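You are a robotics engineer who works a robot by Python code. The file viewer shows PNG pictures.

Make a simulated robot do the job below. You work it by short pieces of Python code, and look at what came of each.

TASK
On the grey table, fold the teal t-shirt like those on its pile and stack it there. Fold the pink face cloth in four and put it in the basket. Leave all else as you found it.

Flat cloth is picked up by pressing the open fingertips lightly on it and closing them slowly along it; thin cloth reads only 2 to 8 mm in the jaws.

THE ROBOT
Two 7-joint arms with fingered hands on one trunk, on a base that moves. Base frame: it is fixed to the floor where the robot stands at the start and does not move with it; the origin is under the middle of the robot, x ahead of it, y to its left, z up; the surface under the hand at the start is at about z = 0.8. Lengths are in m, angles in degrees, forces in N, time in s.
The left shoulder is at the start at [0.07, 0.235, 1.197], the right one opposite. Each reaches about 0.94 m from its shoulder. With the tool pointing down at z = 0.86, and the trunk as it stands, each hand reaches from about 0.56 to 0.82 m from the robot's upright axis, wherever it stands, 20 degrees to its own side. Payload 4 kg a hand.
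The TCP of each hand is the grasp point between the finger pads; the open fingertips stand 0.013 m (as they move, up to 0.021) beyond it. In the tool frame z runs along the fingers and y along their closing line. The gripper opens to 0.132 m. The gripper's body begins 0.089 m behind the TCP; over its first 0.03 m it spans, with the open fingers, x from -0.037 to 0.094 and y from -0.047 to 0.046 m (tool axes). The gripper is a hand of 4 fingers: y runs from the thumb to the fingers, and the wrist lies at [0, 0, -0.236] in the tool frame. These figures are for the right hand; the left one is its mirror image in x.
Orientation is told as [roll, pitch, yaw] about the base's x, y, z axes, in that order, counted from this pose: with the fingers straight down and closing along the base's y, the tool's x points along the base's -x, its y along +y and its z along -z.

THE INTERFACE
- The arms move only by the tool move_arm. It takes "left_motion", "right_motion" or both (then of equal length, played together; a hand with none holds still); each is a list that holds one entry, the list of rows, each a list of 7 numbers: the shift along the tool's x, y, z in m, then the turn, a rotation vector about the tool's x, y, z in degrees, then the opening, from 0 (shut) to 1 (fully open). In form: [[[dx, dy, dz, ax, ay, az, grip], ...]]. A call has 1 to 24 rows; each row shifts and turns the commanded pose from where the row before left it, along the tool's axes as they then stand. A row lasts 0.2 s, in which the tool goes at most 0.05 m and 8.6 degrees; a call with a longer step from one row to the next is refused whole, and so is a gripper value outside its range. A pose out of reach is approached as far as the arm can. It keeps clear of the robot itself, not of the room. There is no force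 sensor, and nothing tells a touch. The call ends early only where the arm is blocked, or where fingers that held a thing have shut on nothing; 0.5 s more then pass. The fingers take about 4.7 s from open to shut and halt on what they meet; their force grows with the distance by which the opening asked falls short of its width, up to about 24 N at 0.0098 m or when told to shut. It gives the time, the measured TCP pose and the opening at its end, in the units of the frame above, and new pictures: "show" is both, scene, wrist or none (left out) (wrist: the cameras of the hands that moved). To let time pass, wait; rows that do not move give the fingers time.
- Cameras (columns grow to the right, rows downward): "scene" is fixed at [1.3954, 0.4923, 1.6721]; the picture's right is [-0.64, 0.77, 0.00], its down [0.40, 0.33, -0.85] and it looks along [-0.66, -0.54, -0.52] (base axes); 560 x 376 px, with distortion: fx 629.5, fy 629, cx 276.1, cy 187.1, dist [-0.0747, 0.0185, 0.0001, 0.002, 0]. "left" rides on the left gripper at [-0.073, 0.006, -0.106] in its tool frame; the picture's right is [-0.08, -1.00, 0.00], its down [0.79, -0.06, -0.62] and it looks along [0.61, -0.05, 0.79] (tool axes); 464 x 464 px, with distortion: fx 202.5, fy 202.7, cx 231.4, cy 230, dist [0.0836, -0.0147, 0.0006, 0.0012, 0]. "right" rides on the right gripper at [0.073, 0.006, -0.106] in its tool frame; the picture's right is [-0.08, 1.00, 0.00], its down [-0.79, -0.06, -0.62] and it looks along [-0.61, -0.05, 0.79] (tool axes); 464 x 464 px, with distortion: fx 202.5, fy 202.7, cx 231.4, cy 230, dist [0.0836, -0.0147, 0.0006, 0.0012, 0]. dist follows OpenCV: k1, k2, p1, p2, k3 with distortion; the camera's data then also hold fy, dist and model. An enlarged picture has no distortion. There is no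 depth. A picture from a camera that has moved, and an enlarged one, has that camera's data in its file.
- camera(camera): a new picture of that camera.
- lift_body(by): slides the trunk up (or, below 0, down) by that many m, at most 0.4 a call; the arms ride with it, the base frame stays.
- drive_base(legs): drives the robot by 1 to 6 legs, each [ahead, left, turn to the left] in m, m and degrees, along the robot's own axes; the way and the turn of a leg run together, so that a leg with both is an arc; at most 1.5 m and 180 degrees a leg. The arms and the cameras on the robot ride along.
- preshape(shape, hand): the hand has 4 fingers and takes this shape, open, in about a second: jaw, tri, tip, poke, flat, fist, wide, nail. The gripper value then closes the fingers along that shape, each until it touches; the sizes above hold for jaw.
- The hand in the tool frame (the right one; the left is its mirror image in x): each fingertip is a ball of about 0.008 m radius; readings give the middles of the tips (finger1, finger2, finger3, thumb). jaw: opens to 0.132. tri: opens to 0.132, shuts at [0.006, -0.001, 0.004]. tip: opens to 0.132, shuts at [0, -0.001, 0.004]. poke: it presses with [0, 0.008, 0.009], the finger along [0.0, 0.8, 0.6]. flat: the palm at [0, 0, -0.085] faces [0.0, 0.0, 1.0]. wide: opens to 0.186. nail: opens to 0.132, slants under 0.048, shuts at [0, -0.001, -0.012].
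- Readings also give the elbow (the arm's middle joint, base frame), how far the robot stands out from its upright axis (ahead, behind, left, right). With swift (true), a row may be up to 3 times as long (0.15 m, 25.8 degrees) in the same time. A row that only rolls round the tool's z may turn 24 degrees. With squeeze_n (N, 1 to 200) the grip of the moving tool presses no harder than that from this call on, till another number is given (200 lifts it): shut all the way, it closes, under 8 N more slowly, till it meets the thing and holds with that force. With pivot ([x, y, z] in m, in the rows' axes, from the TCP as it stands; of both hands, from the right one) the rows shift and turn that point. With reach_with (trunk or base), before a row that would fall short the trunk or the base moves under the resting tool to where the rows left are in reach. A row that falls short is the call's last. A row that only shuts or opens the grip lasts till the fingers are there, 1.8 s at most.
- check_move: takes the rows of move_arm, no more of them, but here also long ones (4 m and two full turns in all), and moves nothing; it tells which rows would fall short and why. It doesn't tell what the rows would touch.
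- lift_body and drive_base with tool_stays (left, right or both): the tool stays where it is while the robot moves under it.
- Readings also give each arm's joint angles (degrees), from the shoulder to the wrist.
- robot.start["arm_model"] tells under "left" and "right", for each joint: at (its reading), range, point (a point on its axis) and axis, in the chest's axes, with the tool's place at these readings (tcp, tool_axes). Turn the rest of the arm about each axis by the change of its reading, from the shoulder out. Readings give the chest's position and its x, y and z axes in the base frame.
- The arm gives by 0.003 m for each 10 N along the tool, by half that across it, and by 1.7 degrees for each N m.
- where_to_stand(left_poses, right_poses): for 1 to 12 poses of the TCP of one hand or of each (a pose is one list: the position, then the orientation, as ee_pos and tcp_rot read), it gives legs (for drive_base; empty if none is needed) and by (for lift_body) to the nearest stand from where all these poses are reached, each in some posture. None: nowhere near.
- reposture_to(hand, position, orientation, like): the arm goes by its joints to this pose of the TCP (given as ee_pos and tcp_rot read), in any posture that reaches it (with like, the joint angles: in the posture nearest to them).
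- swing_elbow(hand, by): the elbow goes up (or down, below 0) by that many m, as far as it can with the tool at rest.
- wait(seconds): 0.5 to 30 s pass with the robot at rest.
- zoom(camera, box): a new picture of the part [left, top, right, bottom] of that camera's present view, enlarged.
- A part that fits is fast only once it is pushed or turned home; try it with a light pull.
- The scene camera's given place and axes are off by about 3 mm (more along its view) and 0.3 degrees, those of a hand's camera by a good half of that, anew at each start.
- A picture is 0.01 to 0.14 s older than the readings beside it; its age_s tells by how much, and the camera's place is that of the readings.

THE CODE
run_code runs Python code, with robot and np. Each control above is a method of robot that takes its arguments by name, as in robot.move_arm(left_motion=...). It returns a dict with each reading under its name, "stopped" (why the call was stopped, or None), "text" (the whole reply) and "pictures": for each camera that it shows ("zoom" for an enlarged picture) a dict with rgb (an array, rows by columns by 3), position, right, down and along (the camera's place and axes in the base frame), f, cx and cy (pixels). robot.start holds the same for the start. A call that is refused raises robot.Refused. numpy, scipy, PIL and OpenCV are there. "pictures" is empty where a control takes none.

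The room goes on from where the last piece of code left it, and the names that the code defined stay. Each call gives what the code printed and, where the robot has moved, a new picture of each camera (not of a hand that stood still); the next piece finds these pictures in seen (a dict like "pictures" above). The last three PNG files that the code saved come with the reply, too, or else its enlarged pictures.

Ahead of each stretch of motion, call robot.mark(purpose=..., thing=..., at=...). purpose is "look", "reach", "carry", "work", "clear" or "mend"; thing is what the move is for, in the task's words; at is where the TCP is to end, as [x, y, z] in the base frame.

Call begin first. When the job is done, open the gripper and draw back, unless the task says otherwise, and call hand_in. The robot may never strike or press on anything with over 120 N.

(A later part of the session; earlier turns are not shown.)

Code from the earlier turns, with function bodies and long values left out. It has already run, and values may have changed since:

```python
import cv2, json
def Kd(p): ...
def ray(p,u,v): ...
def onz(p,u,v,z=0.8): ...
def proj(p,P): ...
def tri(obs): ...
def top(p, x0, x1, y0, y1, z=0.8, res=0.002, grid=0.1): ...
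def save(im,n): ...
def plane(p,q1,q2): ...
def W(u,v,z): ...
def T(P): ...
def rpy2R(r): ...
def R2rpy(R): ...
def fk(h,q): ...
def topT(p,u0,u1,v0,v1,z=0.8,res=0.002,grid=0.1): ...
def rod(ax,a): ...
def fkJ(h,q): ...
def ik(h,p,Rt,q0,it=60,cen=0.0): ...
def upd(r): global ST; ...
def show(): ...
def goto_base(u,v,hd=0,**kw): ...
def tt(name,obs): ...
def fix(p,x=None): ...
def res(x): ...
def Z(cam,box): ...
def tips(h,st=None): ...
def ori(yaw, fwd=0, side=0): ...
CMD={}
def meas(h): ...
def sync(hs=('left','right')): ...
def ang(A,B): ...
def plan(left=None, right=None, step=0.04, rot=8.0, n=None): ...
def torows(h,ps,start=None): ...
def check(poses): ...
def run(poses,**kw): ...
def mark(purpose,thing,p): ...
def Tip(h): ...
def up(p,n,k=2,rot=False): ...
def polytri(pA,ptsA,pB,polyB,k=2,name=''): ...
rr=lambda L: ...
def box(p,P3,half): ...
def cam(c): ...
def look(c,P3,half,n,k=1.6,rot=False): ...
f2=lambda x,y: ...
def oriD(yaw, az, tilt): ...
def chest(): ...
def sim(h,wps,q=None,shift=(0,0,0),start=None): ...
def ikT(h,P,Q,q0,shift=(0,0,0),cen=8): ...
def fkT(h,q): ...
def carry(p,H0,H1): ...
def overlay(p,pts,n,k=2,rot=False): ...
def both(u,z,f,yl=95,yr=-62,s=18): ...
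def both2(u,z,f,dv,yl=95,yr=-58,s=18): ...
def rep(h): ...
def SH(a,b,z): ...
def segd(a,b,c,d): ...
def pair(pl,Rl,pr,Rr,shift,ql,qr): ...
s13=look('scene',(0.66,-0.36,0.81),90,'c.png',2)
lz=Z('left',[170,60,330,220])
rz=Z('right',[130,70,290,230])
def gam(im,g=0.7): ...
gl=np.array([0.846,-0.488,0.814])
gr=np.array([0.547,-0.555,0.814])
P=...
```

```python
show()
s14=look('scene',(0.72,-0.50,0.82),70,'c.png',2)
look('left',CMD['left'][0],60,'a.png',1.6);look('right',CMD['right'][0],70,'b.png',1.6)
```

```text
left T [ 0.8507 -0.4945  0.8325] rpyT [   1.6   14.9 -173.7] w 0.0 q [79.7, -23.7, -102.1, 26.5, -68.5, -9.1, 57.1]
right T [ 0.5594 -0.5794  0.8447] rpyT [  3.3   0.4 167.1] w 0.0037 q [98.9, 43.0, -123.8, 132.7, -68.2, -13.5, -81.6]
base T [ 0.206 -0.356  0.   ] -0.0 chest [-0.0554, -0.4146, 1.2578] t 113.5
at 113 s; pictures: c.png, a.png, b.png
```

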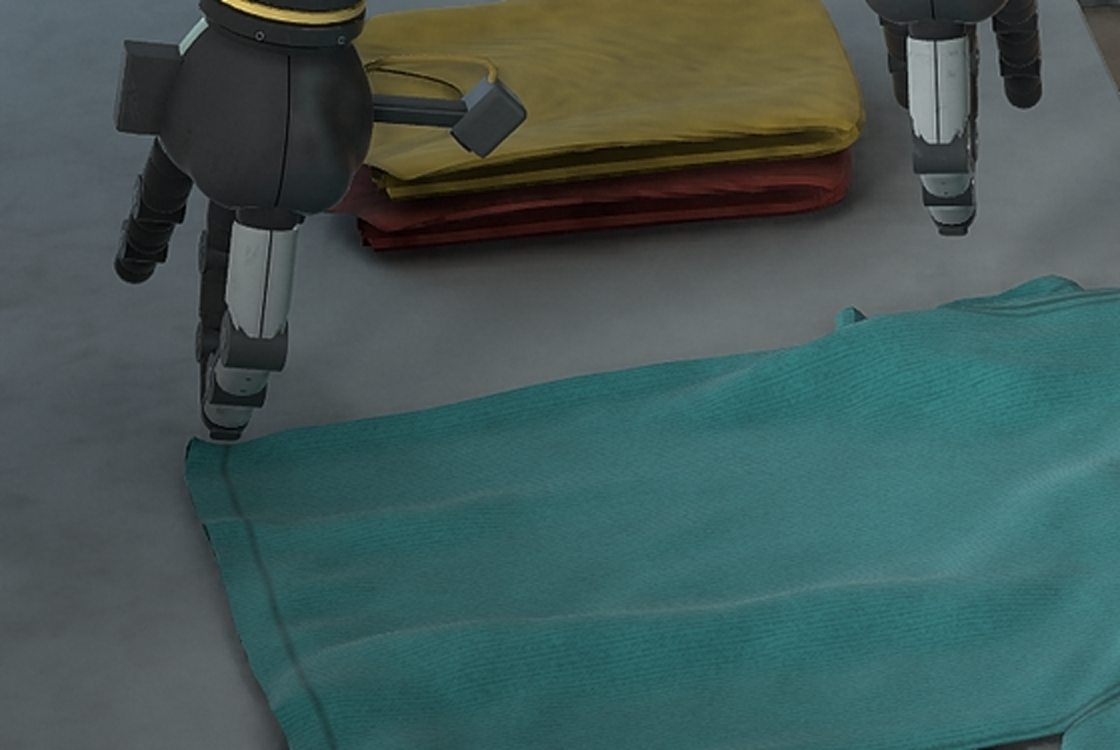

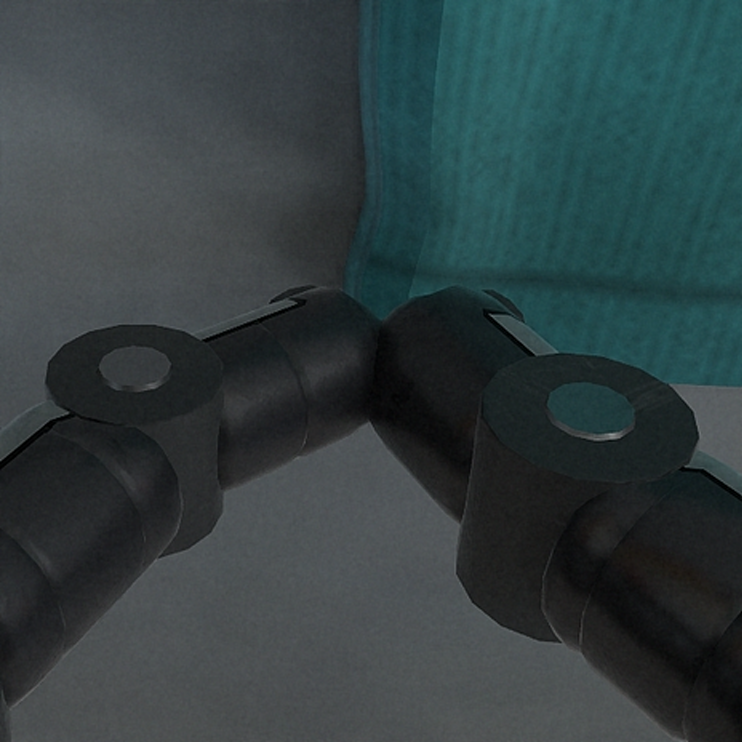

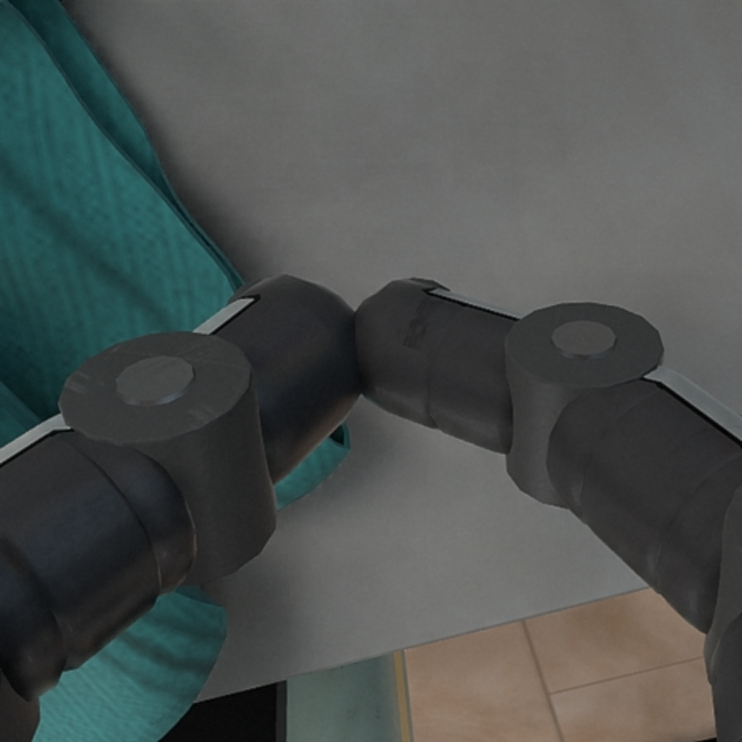

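```python
lz=Z('left',[170,60,380,270]);rz=Z('right',[70,90,290,310])
save(np.hstack([gam(topT(lz,0.76,0.90,-0.54,-0.40,z=0.808,res=0.00025,grid=0.02)),topT(rz,0.49,0.63,-0.60,-0.46,z=0.811,res=0.00025,grid=0.02)]),'a.png')
s14=look('scene',(0.66,-0.36,0.81),90,'c.png',2)
save(topT(s14,0.40,0.95,-0.7,-0.05,z=0.808,res=0.0008,grid=0.05),'b.png')
```

```text
at 113 s; pictures: a.png, c.png, b.png
```

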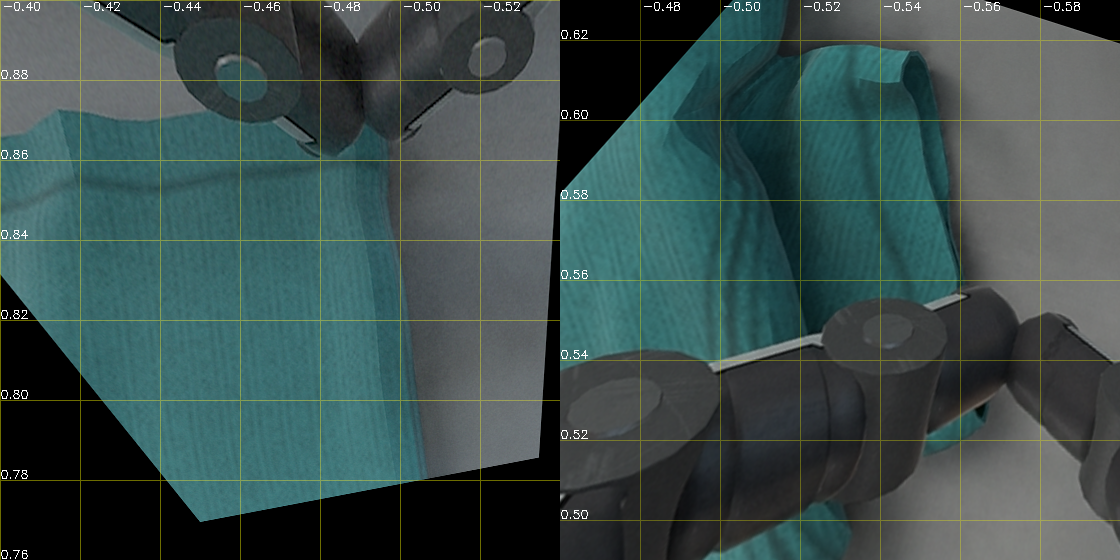

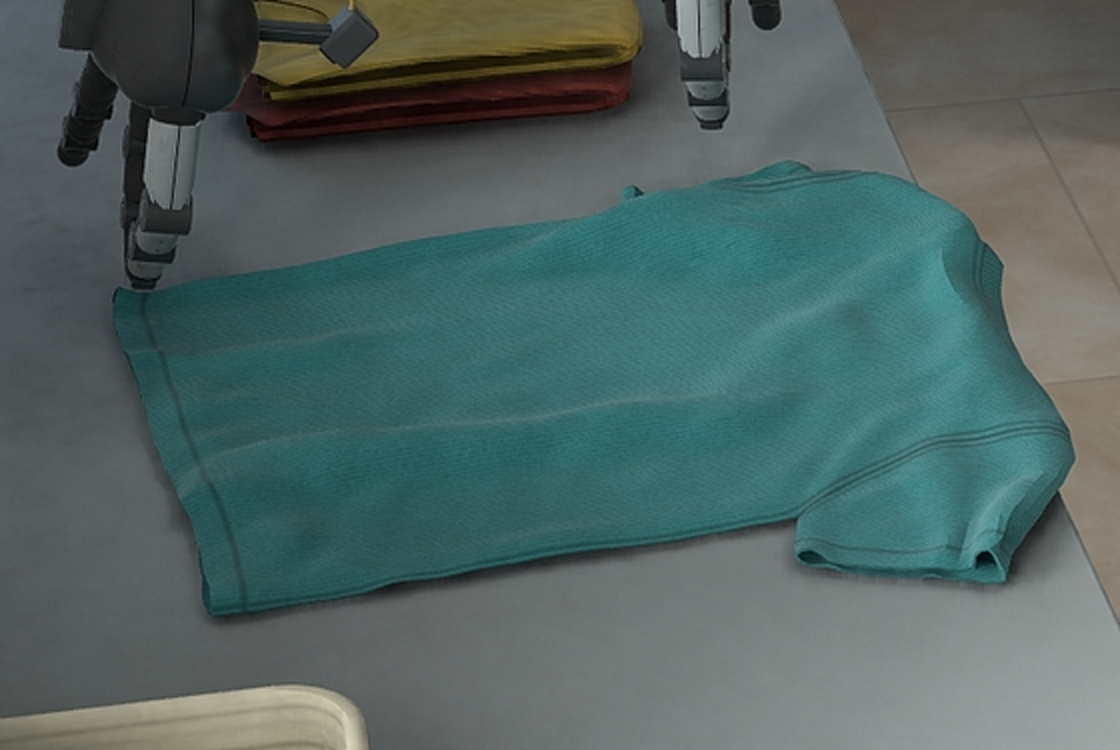

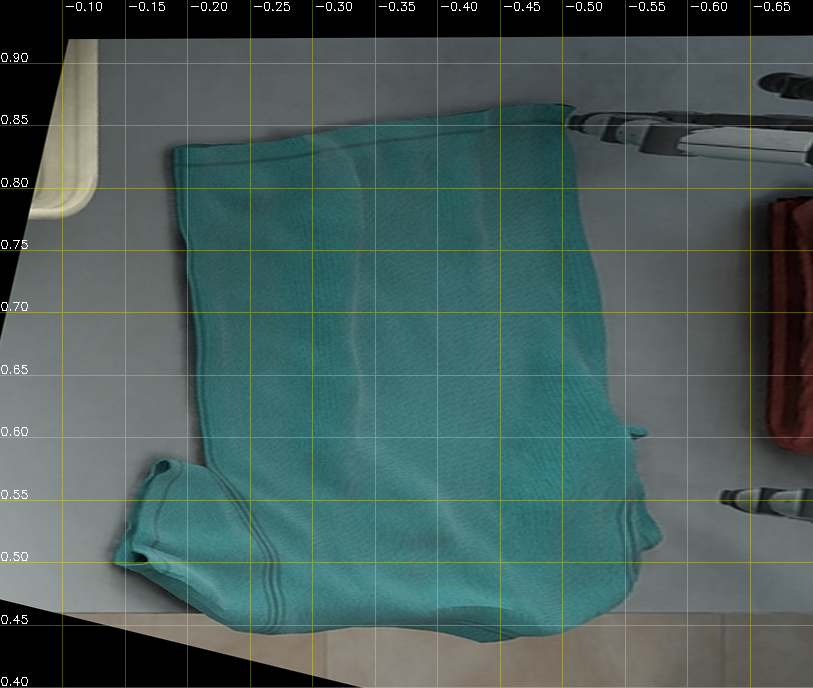

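```python
mark('mend','teal t-shirt',(0.555,-0.605,0.83))
RLg=ori(186,16,2);Rr=ori(164,0,-3)
gl=np.array([0.845,-0.4795,0.817])
P=plan(left=[(gl+[0,0,0.018],RLg,0.255),(gl+[0,0,0.016],None,0.255),None,None],
       right=[((0.548,-0.562,0.845),Rr,0.30),((0.548,-0.561,0.8145),None,0.30),((0.558,-0.604,0.8145),None,0.30),((0.556,-0.596,0.835),None,0.255)],step=[0.003,0.008,0.006,0.008])
run(P);rep('left');rep('right')
rz=Z('right',[40,60,300,320])
save(topT(rz,0.47,0.65,-0.64,-0.46,z=0.811,res=0.00025,grid=0.02),'a.png')
s14=look('scene',(0.66,-0.40,0.81),90,'c.png',2)
```

```text
left cmd [ 0.845  -0.4795  0.833 ] meas [ 0.8445 -0.4792  0.833 ] w 0.034 [[-0.0228, 0.1033, -0.012], [-0.0003, 0.025, 0.005], [0.0232, 0.1022, -0.0114], [-0.0003, -0.0267, 0.0025]] 118.5
right cmd [ 0.556 -0.596  0.835] meas [ 0.5556 -0.596   0.835 ] w 0.034 [[0.0231, 0.0988, -0.0084], [0.0004, 0.0251, 0.0055], [-0.0232, 0.0997, -0.0086], [-0.0001, -0.0264, 0.0025]] 118.5
at 119 s; pictures: scene, right, left, a.png, c.png
```

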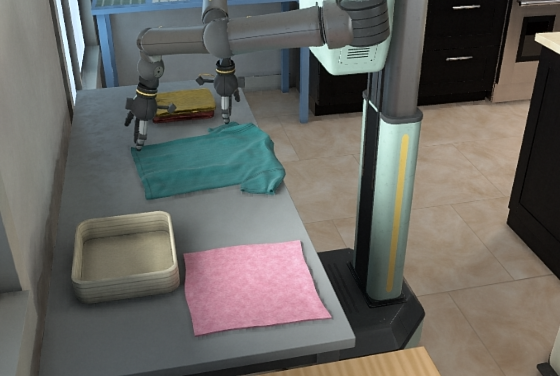

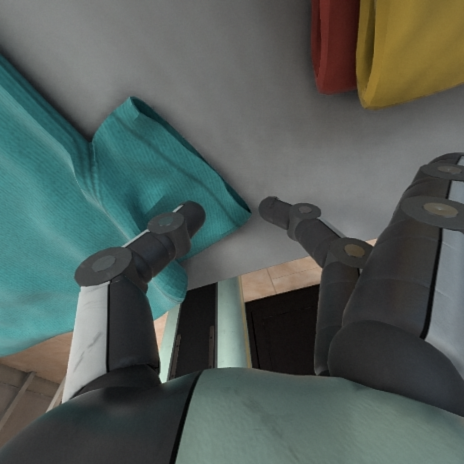

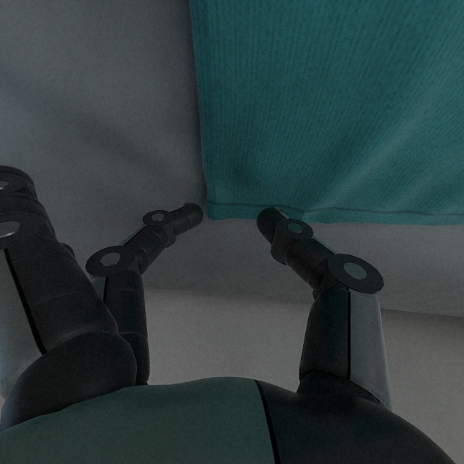

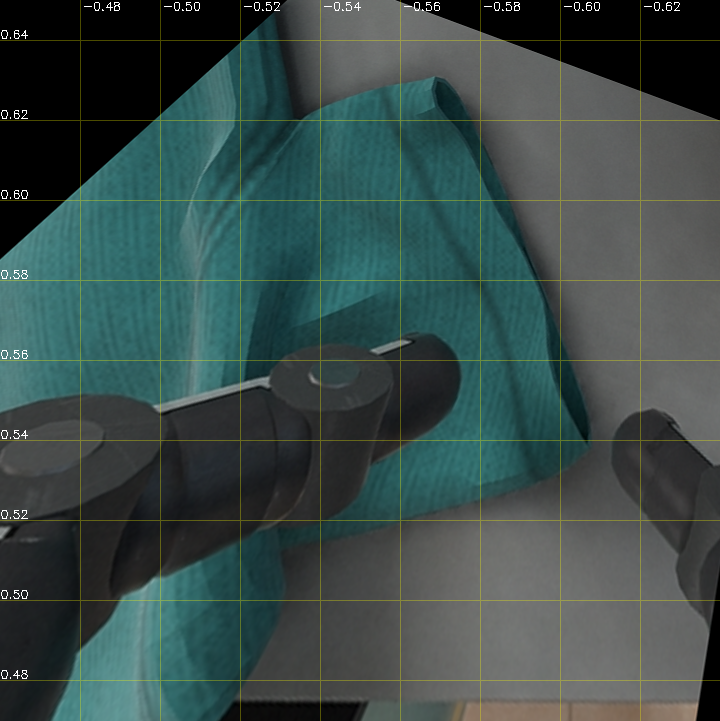

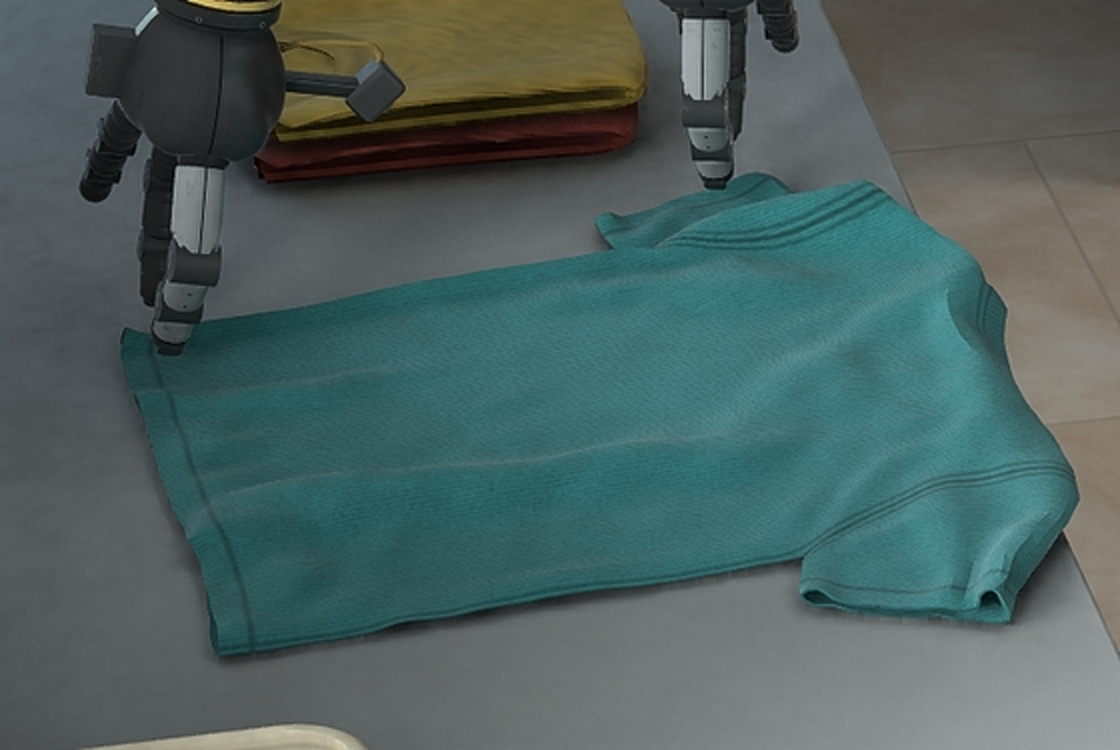

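```python
gr=np.array([0.560,-0.5835,0.8145]);Rr=ori(168,0,2)
mark('reach','teal t-shirt',gr)
run(plan(left=[(gl,None,0.255)],right=[(gr+[0,0,0.012],Rr,0.255),(gr,Rr,0.255)],step=0.007));rep('left');rep('right')
look('left',gl,90,'a.png',1.4);look('right',gr,90,'b.png',1.4)
run(plan(left=[(gl,ori(186,16,0),0.0)],right=[(gr,ori(168),0.0)],n=9),squeeze_n=14);rep('left');rep('right')
```

```text
left cmd [ 0.845  -0.4795  0.817 ] meas [ 0.8448 -0.479   0.8185] w 0.0343 [[-0.0228, 0.1033, -0.012], [-0.0003, 0.025, 0.005], [0.0232, 0.1022, -0.0114], [-0.0003, -0.0267, 0.0025]] 119.9
right cmd [ 0.56   -0.5835  0.8145] meas [ 0.5597 -0.5833  0.8156] w 0.0345 [[0.0234, 0.0999, -0.0095], [0.0004, 0.0251, 0.0055], [-0.024, 0.1019, -0.0117], [-0.0001, -0.0264, 0.0025]] 119.9
 off left [-0.0016  0.0007  0.0013] 0.4
left cmd [ 0.845  -0.4795  0.817 ] meas [ 0.8434 -0.4788  0.8183] w 0.0105 [[-0.0223, 0.0796, 0.003], [-0.0001, 0.0046, 0.0023], [0.0232, 0.0783, 0.0037], [0.0004, -0.0122, 0.002]] 122.1
right cmd [ 0.56   -0.5835  0.8145] meas [ 0.5594 -0.5832  0.8153] w 0.009 [[0.0229, 0.0777, 0.0039], [0.0004, 0.0043, 0.0012], [-0.0231, 0.0796, 0.0035], [0.0005, -0.012, 0.0024]] 122.1
at 122 s; pictures: scene, right, left, a.png, b.png
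```

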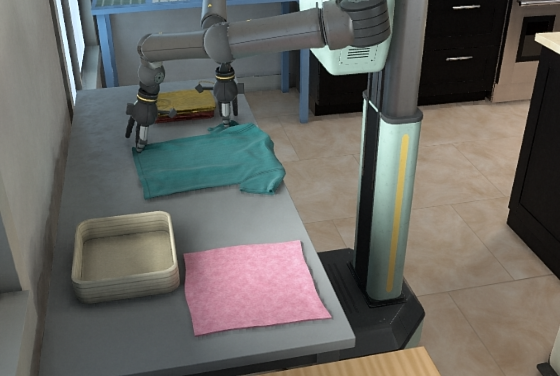

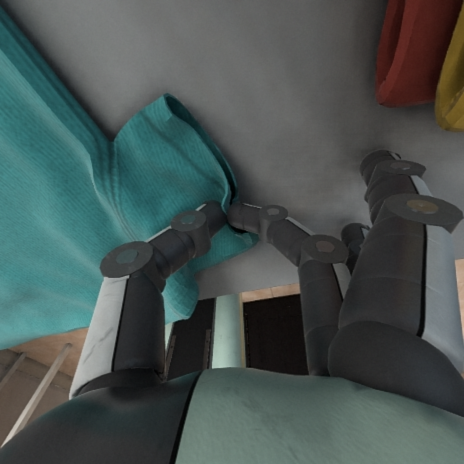

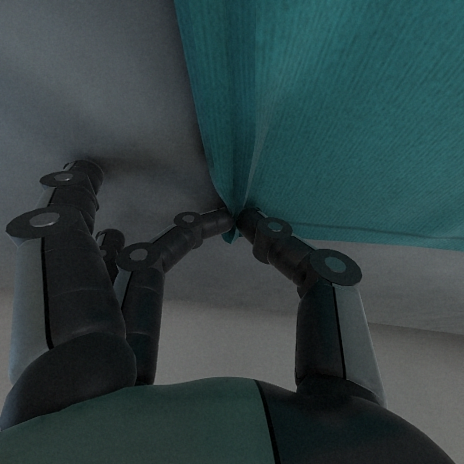

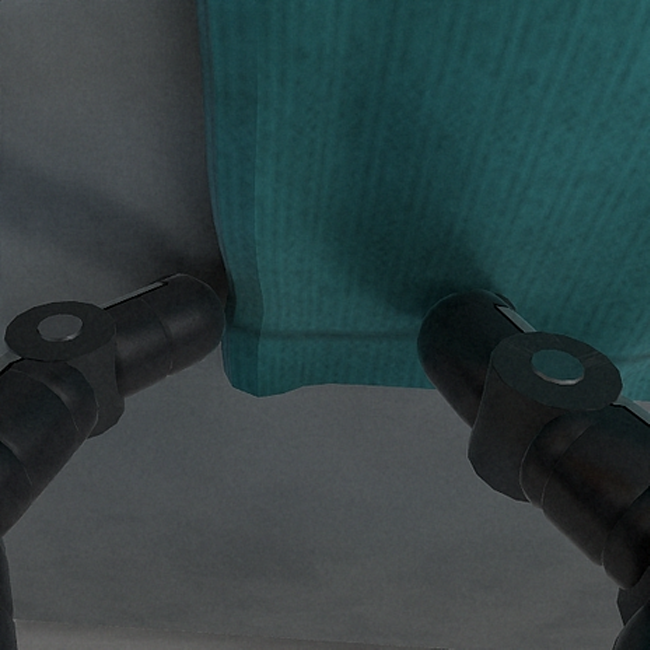

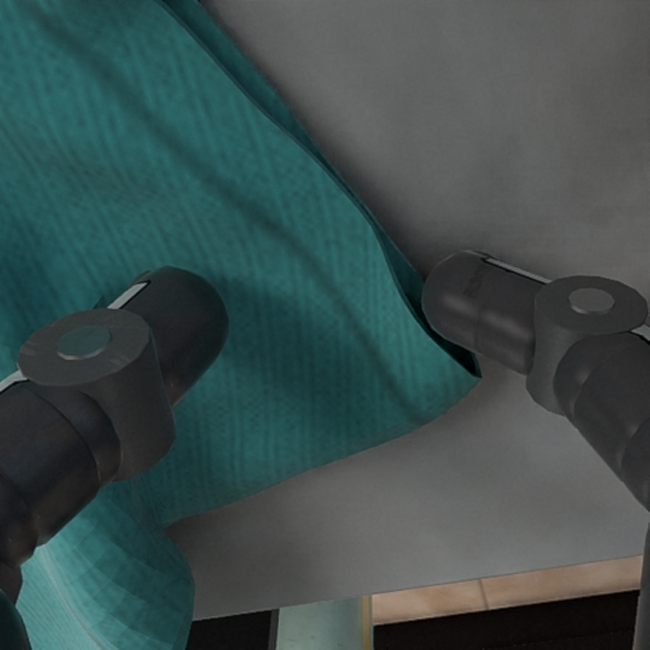

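```python
Cs=np.array([0.850,-0.3425]);nS=np.array([-0.9925,-0.122]);mS=np.array([-0.122,0.9925])
def AB(p): d=np.array(p[:2])-Cs;return np.array([d@nS,d@mS])
print(AB(CMD['left'][0]),AB(CMD['right'][0]))
def arc(a0,a1,b0,b1,z0,z1,h,ths,out=0.0):
    pts=[]
    for th in ths:
        s=(1-np.cos(np.radians(th)))/2;t=th/180
        pts.append(SH(a0+(a1-a0)*s,b0+(b1-b0)*s+out*np.sin(np.radians(th))*(1-t)**2,z0+(z1-z0)*t+h*np.sin(np.radians(th))))
    return pts
ths=[15,35,60,85,110,135,158,180]
AL=arc(0.0215,0.019,-0.135,-0.060,0.819,0.836,0.027,ths,out=0.0)
AR=arc(0.317,0.319,-0.206,0.018,0.816,0.840,0.098,ths,out=-0.02)
WL=[(p,ori(186,16,-30*(t/180)),0) for p,t in zip(AL,ths)]
WR=[(p,ori(168+ (186+8-168)*min(1,t/60) - 16*max(0,(t-60)/120),0,-15*min(1,t/90)),0) for p,t in zip(AR,ths)]
WR[0]=(WR[0][0],ori(168,0,-5),0);WR[1]=(WR[1][0],ori(176,0,-8),0)
for a_,b_ in zip(WL,WR):print(a_[0].round(3),b_[0].round(3))
P=plan(left=WL,right=WR,step=0.02,rot=6);check(P)
```

```text
[ 0.0216765 -0.1353625] [ 0.317227  -0.2038125]
[ 0.845 -0.478  0.827] [ 0.561 -0.586  0.843]
[ 0.845 -0.472  0.838] [ 0.559 -0.573  0.877]
[ 0.843 -0.46   0.848] [ 0.554 -0.538  0.909]
[ 0.842 -0.445  0.854] [ 0.548 -0.49   0.925]
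[ 0.841 -0.429  0.855] [ 0.541 -0.439  0.923]
[ 0.839 -0.415  0.851] [ 0.536 -0.397  0.903]
[ 0.839 -0.407  0.844] [ 0.532 -0.372  0.874]
[ 0.838 -0.404  0.836] [ 0.531 -0.364  0.84 ]
21 rows: every row is in reach
left fingertips at the last pose, as now bent (base frame): [[0.351, -0.881, 0.87], [0.408, -0.839, 0.837], [0.391, -0.902, 0.877], [0.417, -0.827, 0.828]]
right fingertips at the last pose, as now bent (base frame): [[0.163, -0.686, 0.857], [0.192, -0.616, 0.84], [0.127, -0.657, 0.857], [0.201, -0.605, 0.835]]
at 122 s; pictures: scene
```

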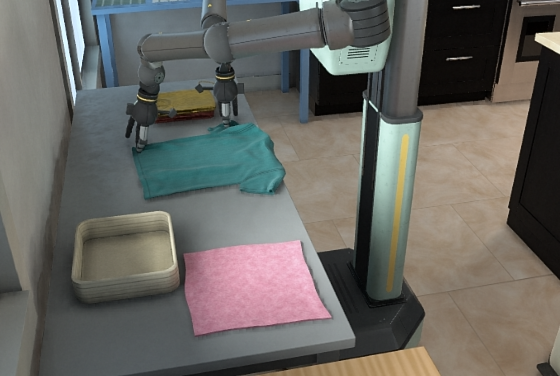

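```python
mark('work','teal t-shirt',AR[-1])
run(P);rep('left');rep('right')
s15=look('scene',(0.66,-0.38,0.81),90,'c.png',2)
save(topT(s15,0.40,0.95,-0.7,-0.05,z=0.815,res=0.0008,grid=0.05),'b.png')
```

```text
left cmd [ 0.8385 -0.4044  0.836 ] meas [ 0.8378 -0.404   0.8368] w 0.0092 [[-0.0229, 0.0767, 0.0039], [-0.0001, 0.0046, 0.0023], [0.0232, 0.0783, 0.0037], [0.0004, -0.0122, 0.002]] 127.4
right cmd [ 0.5312 -0.3636  0.84  ] meas [ 0.5311 -0.3618  0.84  ] w 0.0073 [[0.0229, 0.0777, 0.0039], [-0.0005, 0.0034, 0.0019], [-0.0234, 0.0784, 0.0037], [-0.0004, -0.0122, 0.0024]] 127.4
at 127 s; pictures: scene, right, left, c.png, b.png
```

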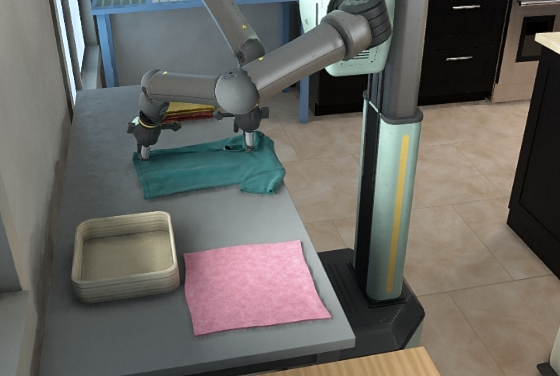

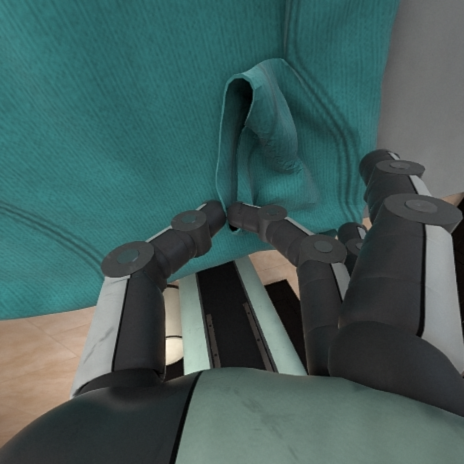

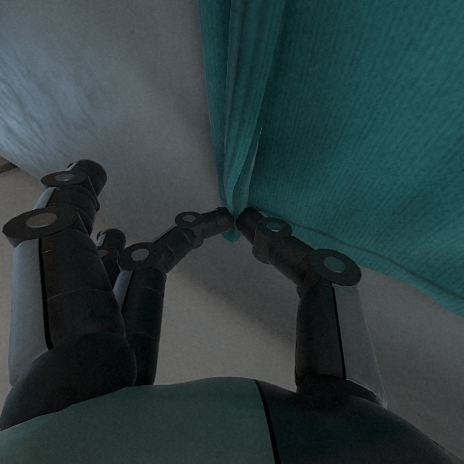

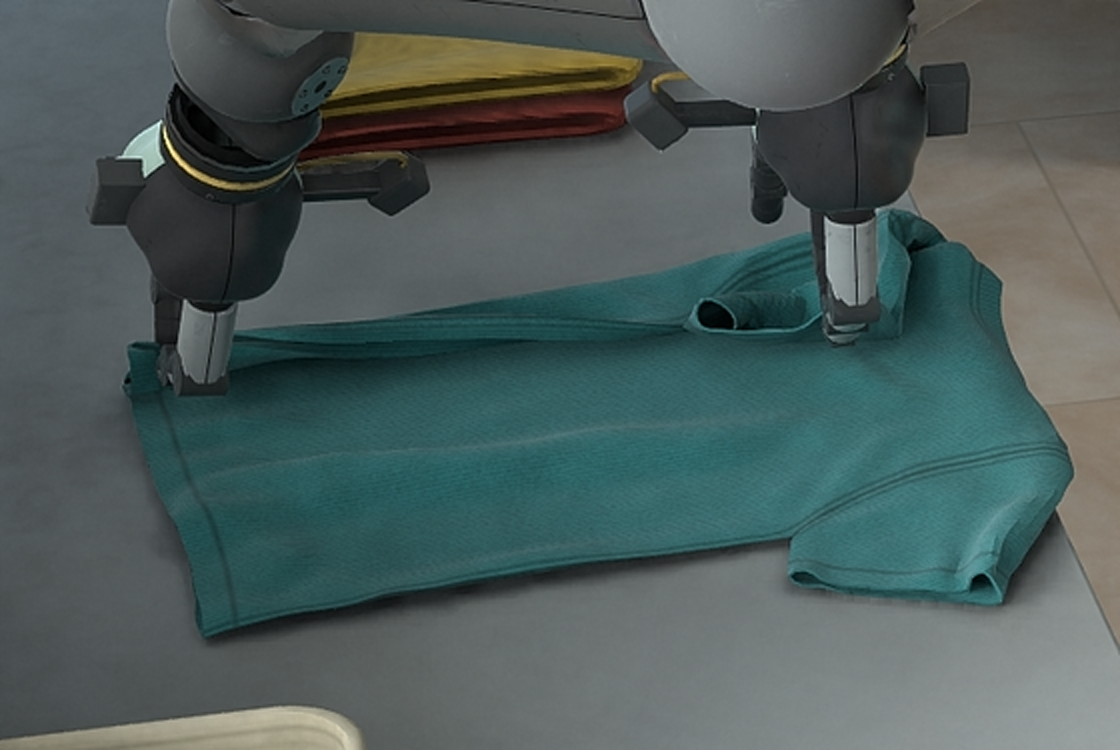

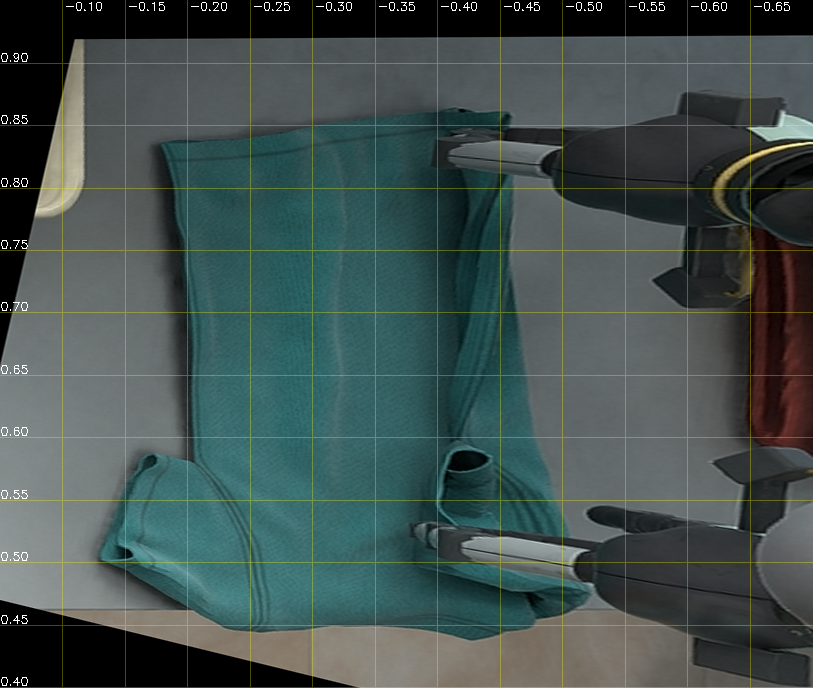

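```python
def shirtlines(im,u1,v1,res,bs=(-0.0875,0,0.0875)):
    im=im.copy()
    for b_ in bs:
        p0,p1=SH(-0.03,b_,0),SH(0.45,b_,0)
        cv2.line(im,(int((v1-p0[1])/res),int((u1-p0[0])/res)),(int((v1-p1[1])/res),int((u1-p1[0])/res)),(255,0,0),1)
    return im
rc_,lc_=cam('right'),cam('left')
save(np.hstack([shirtlines(topT(rc_,0.42,0.70,-0.54,-0.28,z=0.815,res=0.0004,grid=0.02),0.70,-0.28,0.0004),shirtlines(gam(topT(lc_,0.64,0.92,-0.54,-0.28,z=0.812,res=0.0004,grid=0.02)),0.92,-0.28,0.0004)]),'a.png')
up(Z('right',[170,20,400,250]),'b.png',1.8)
up(Z('left',[150,60,340,250]),'c.png',1.8)
```

```text
at 127 s; pictures: a.png, b.png, c.png
```

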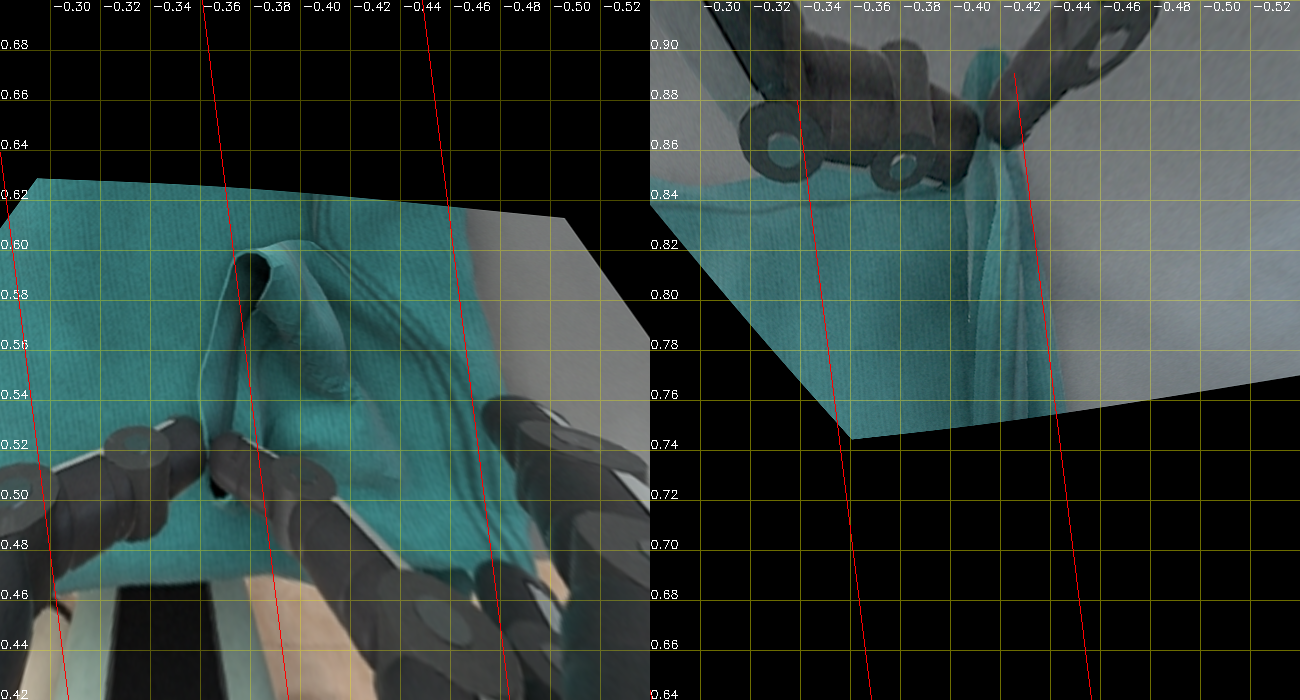

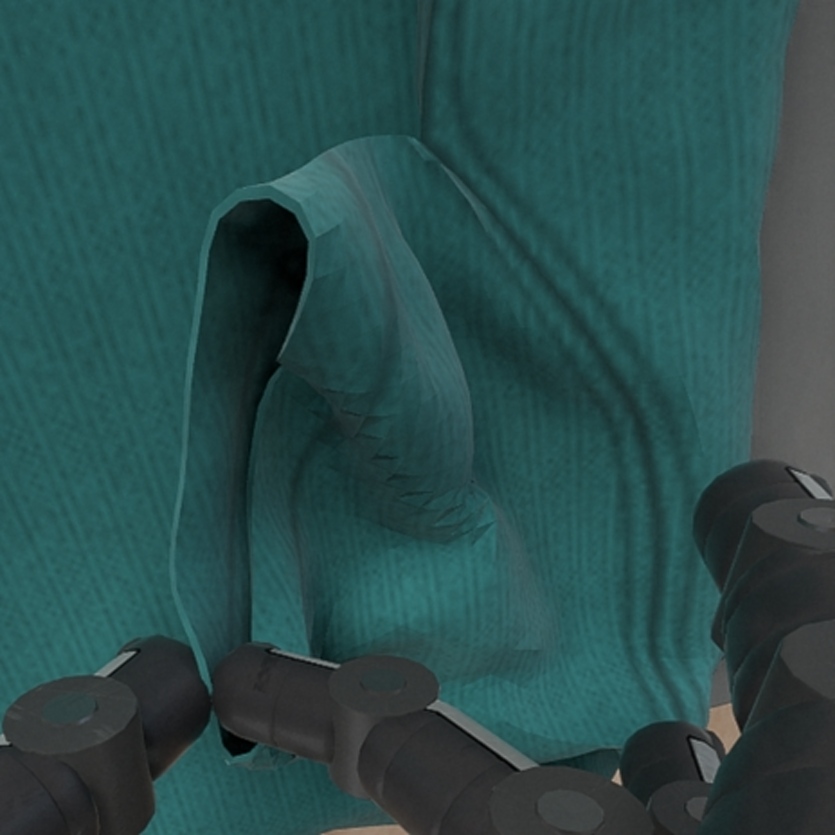

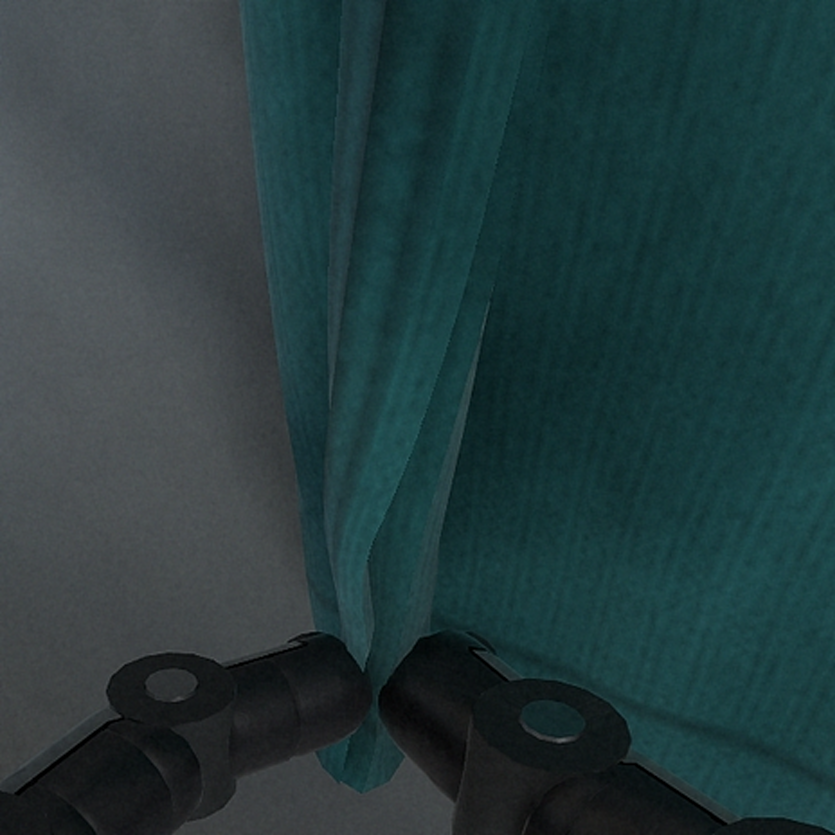

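```python
P=plan(left=[(None,None,0),((0.834,-0.378,0.831),ori(186,16,-4),0.27)],right=[((0.529,-0.338,0.836),ori(174,0,-12),0),((0.529,-0.313,0.833),ori(174,0,-3),0.27)],step=0.008,rot=6,n=[3,8]);check(P)
mark('work','teal t-shirt',(0.529,-0.313,0.833))
run(P);rep('left');rep('right')
s16=look('scene',(0.66,-0.38,0.81),90,'c.png',2)
```

```text
12 rows: every row is in reach
left fingertips at the last pose, as now bent (base frame): [[0.363, -0.865, 0.829], [0.421, -0.816, 0.83], [0.401, -0.889, 0.841], [0.431, -0.801, 0.828]]
right fingertips at the last pose, as now bent (base frame): [[0.186, -0.644, 0.833], [0.221, -0.575, 0.831], [0.153, -0.612, 0.833], [0.232, -0.564, 0.829]]
left cmd [ 0.834 -0.378  0.831] meas [ 0.8336 -0.3783  0.8316] w 0.0348 [[-0.0224, 0.1009, -0.0107], [0.0001, 0.0246, 0.0051], [0.0235, 0.1031, -0.012], [0.0003, -0.0266, 0.0046]] 130.3
right cmd [ 0.529 -0.313  0.833] meas [ 0.5295 -0.3123  0.8331] w 0.034 [[0.0229, 0.1019, -0.0124], [-0.0003, 0.0247, 0.0055], [-0.0231, 0.1004, -0.0104], [0.0003, -0.027, 0.0031]] 130.3
at 130 s; pictures: scene, right, left, c.png
```

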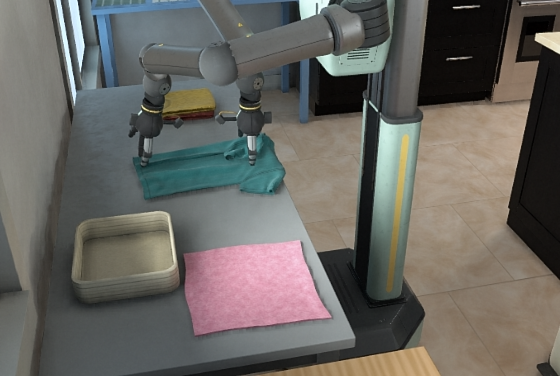

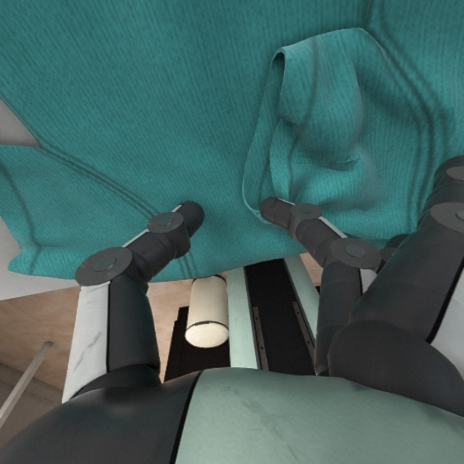

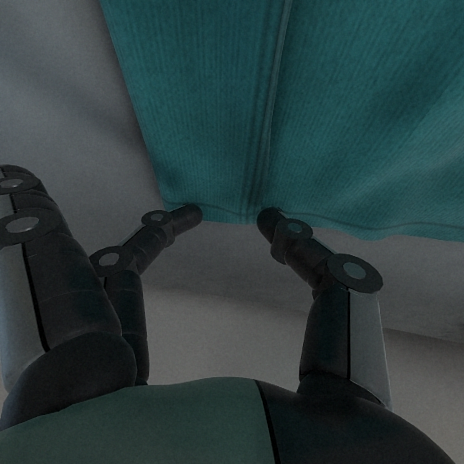

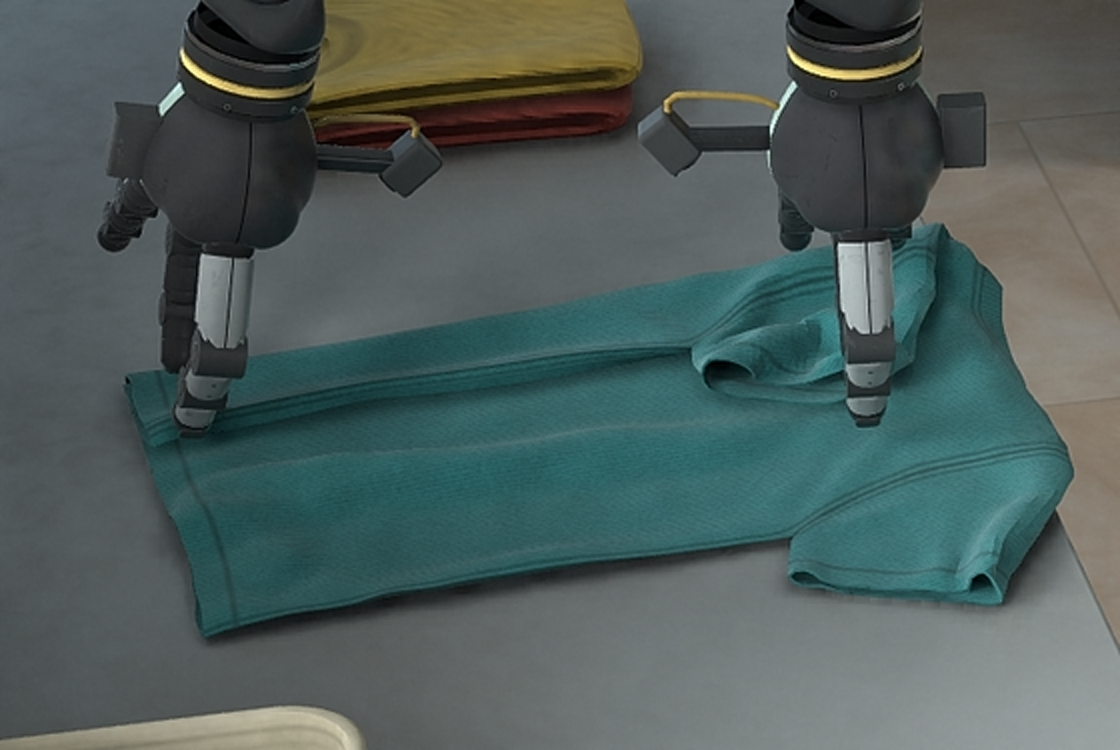

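```python
mark('clear','teal t-shirt',(0.54,-0.34,0.90))
P=plan(left=[((0.833,-0.374,0.855),None,None),((0.82,-0.34,0.905),ori(165,14),None)],right=[((0.529,-0.310,0.857),None,None),((0.54,-0.345,0.905),ori(155),None)],step=[0.012,0.025]);run(P)
s17=look('scene',(0.66,-0.38,0.81),90,'c.png',2)
rc_,lc_=cam('right'),cam('left')
save(np.hstack([shirtlines(topT(rc_,0.42,0.70,-0.54,-0.10,z=0.812,res=0.0005,grid=0.02),0.70,-0.10,0.0005)]),'a.png')
save(shirtlines(gam(topT(lc_,0.64,0.92,-0.54,-0.10,z=0.810,res=0.0005,grid=0.02)),0.92,-0.10,0.0005),'b.png')
```

```text
at 132 s; pictures: scene, right, left, c.png, a.png, b.png
```

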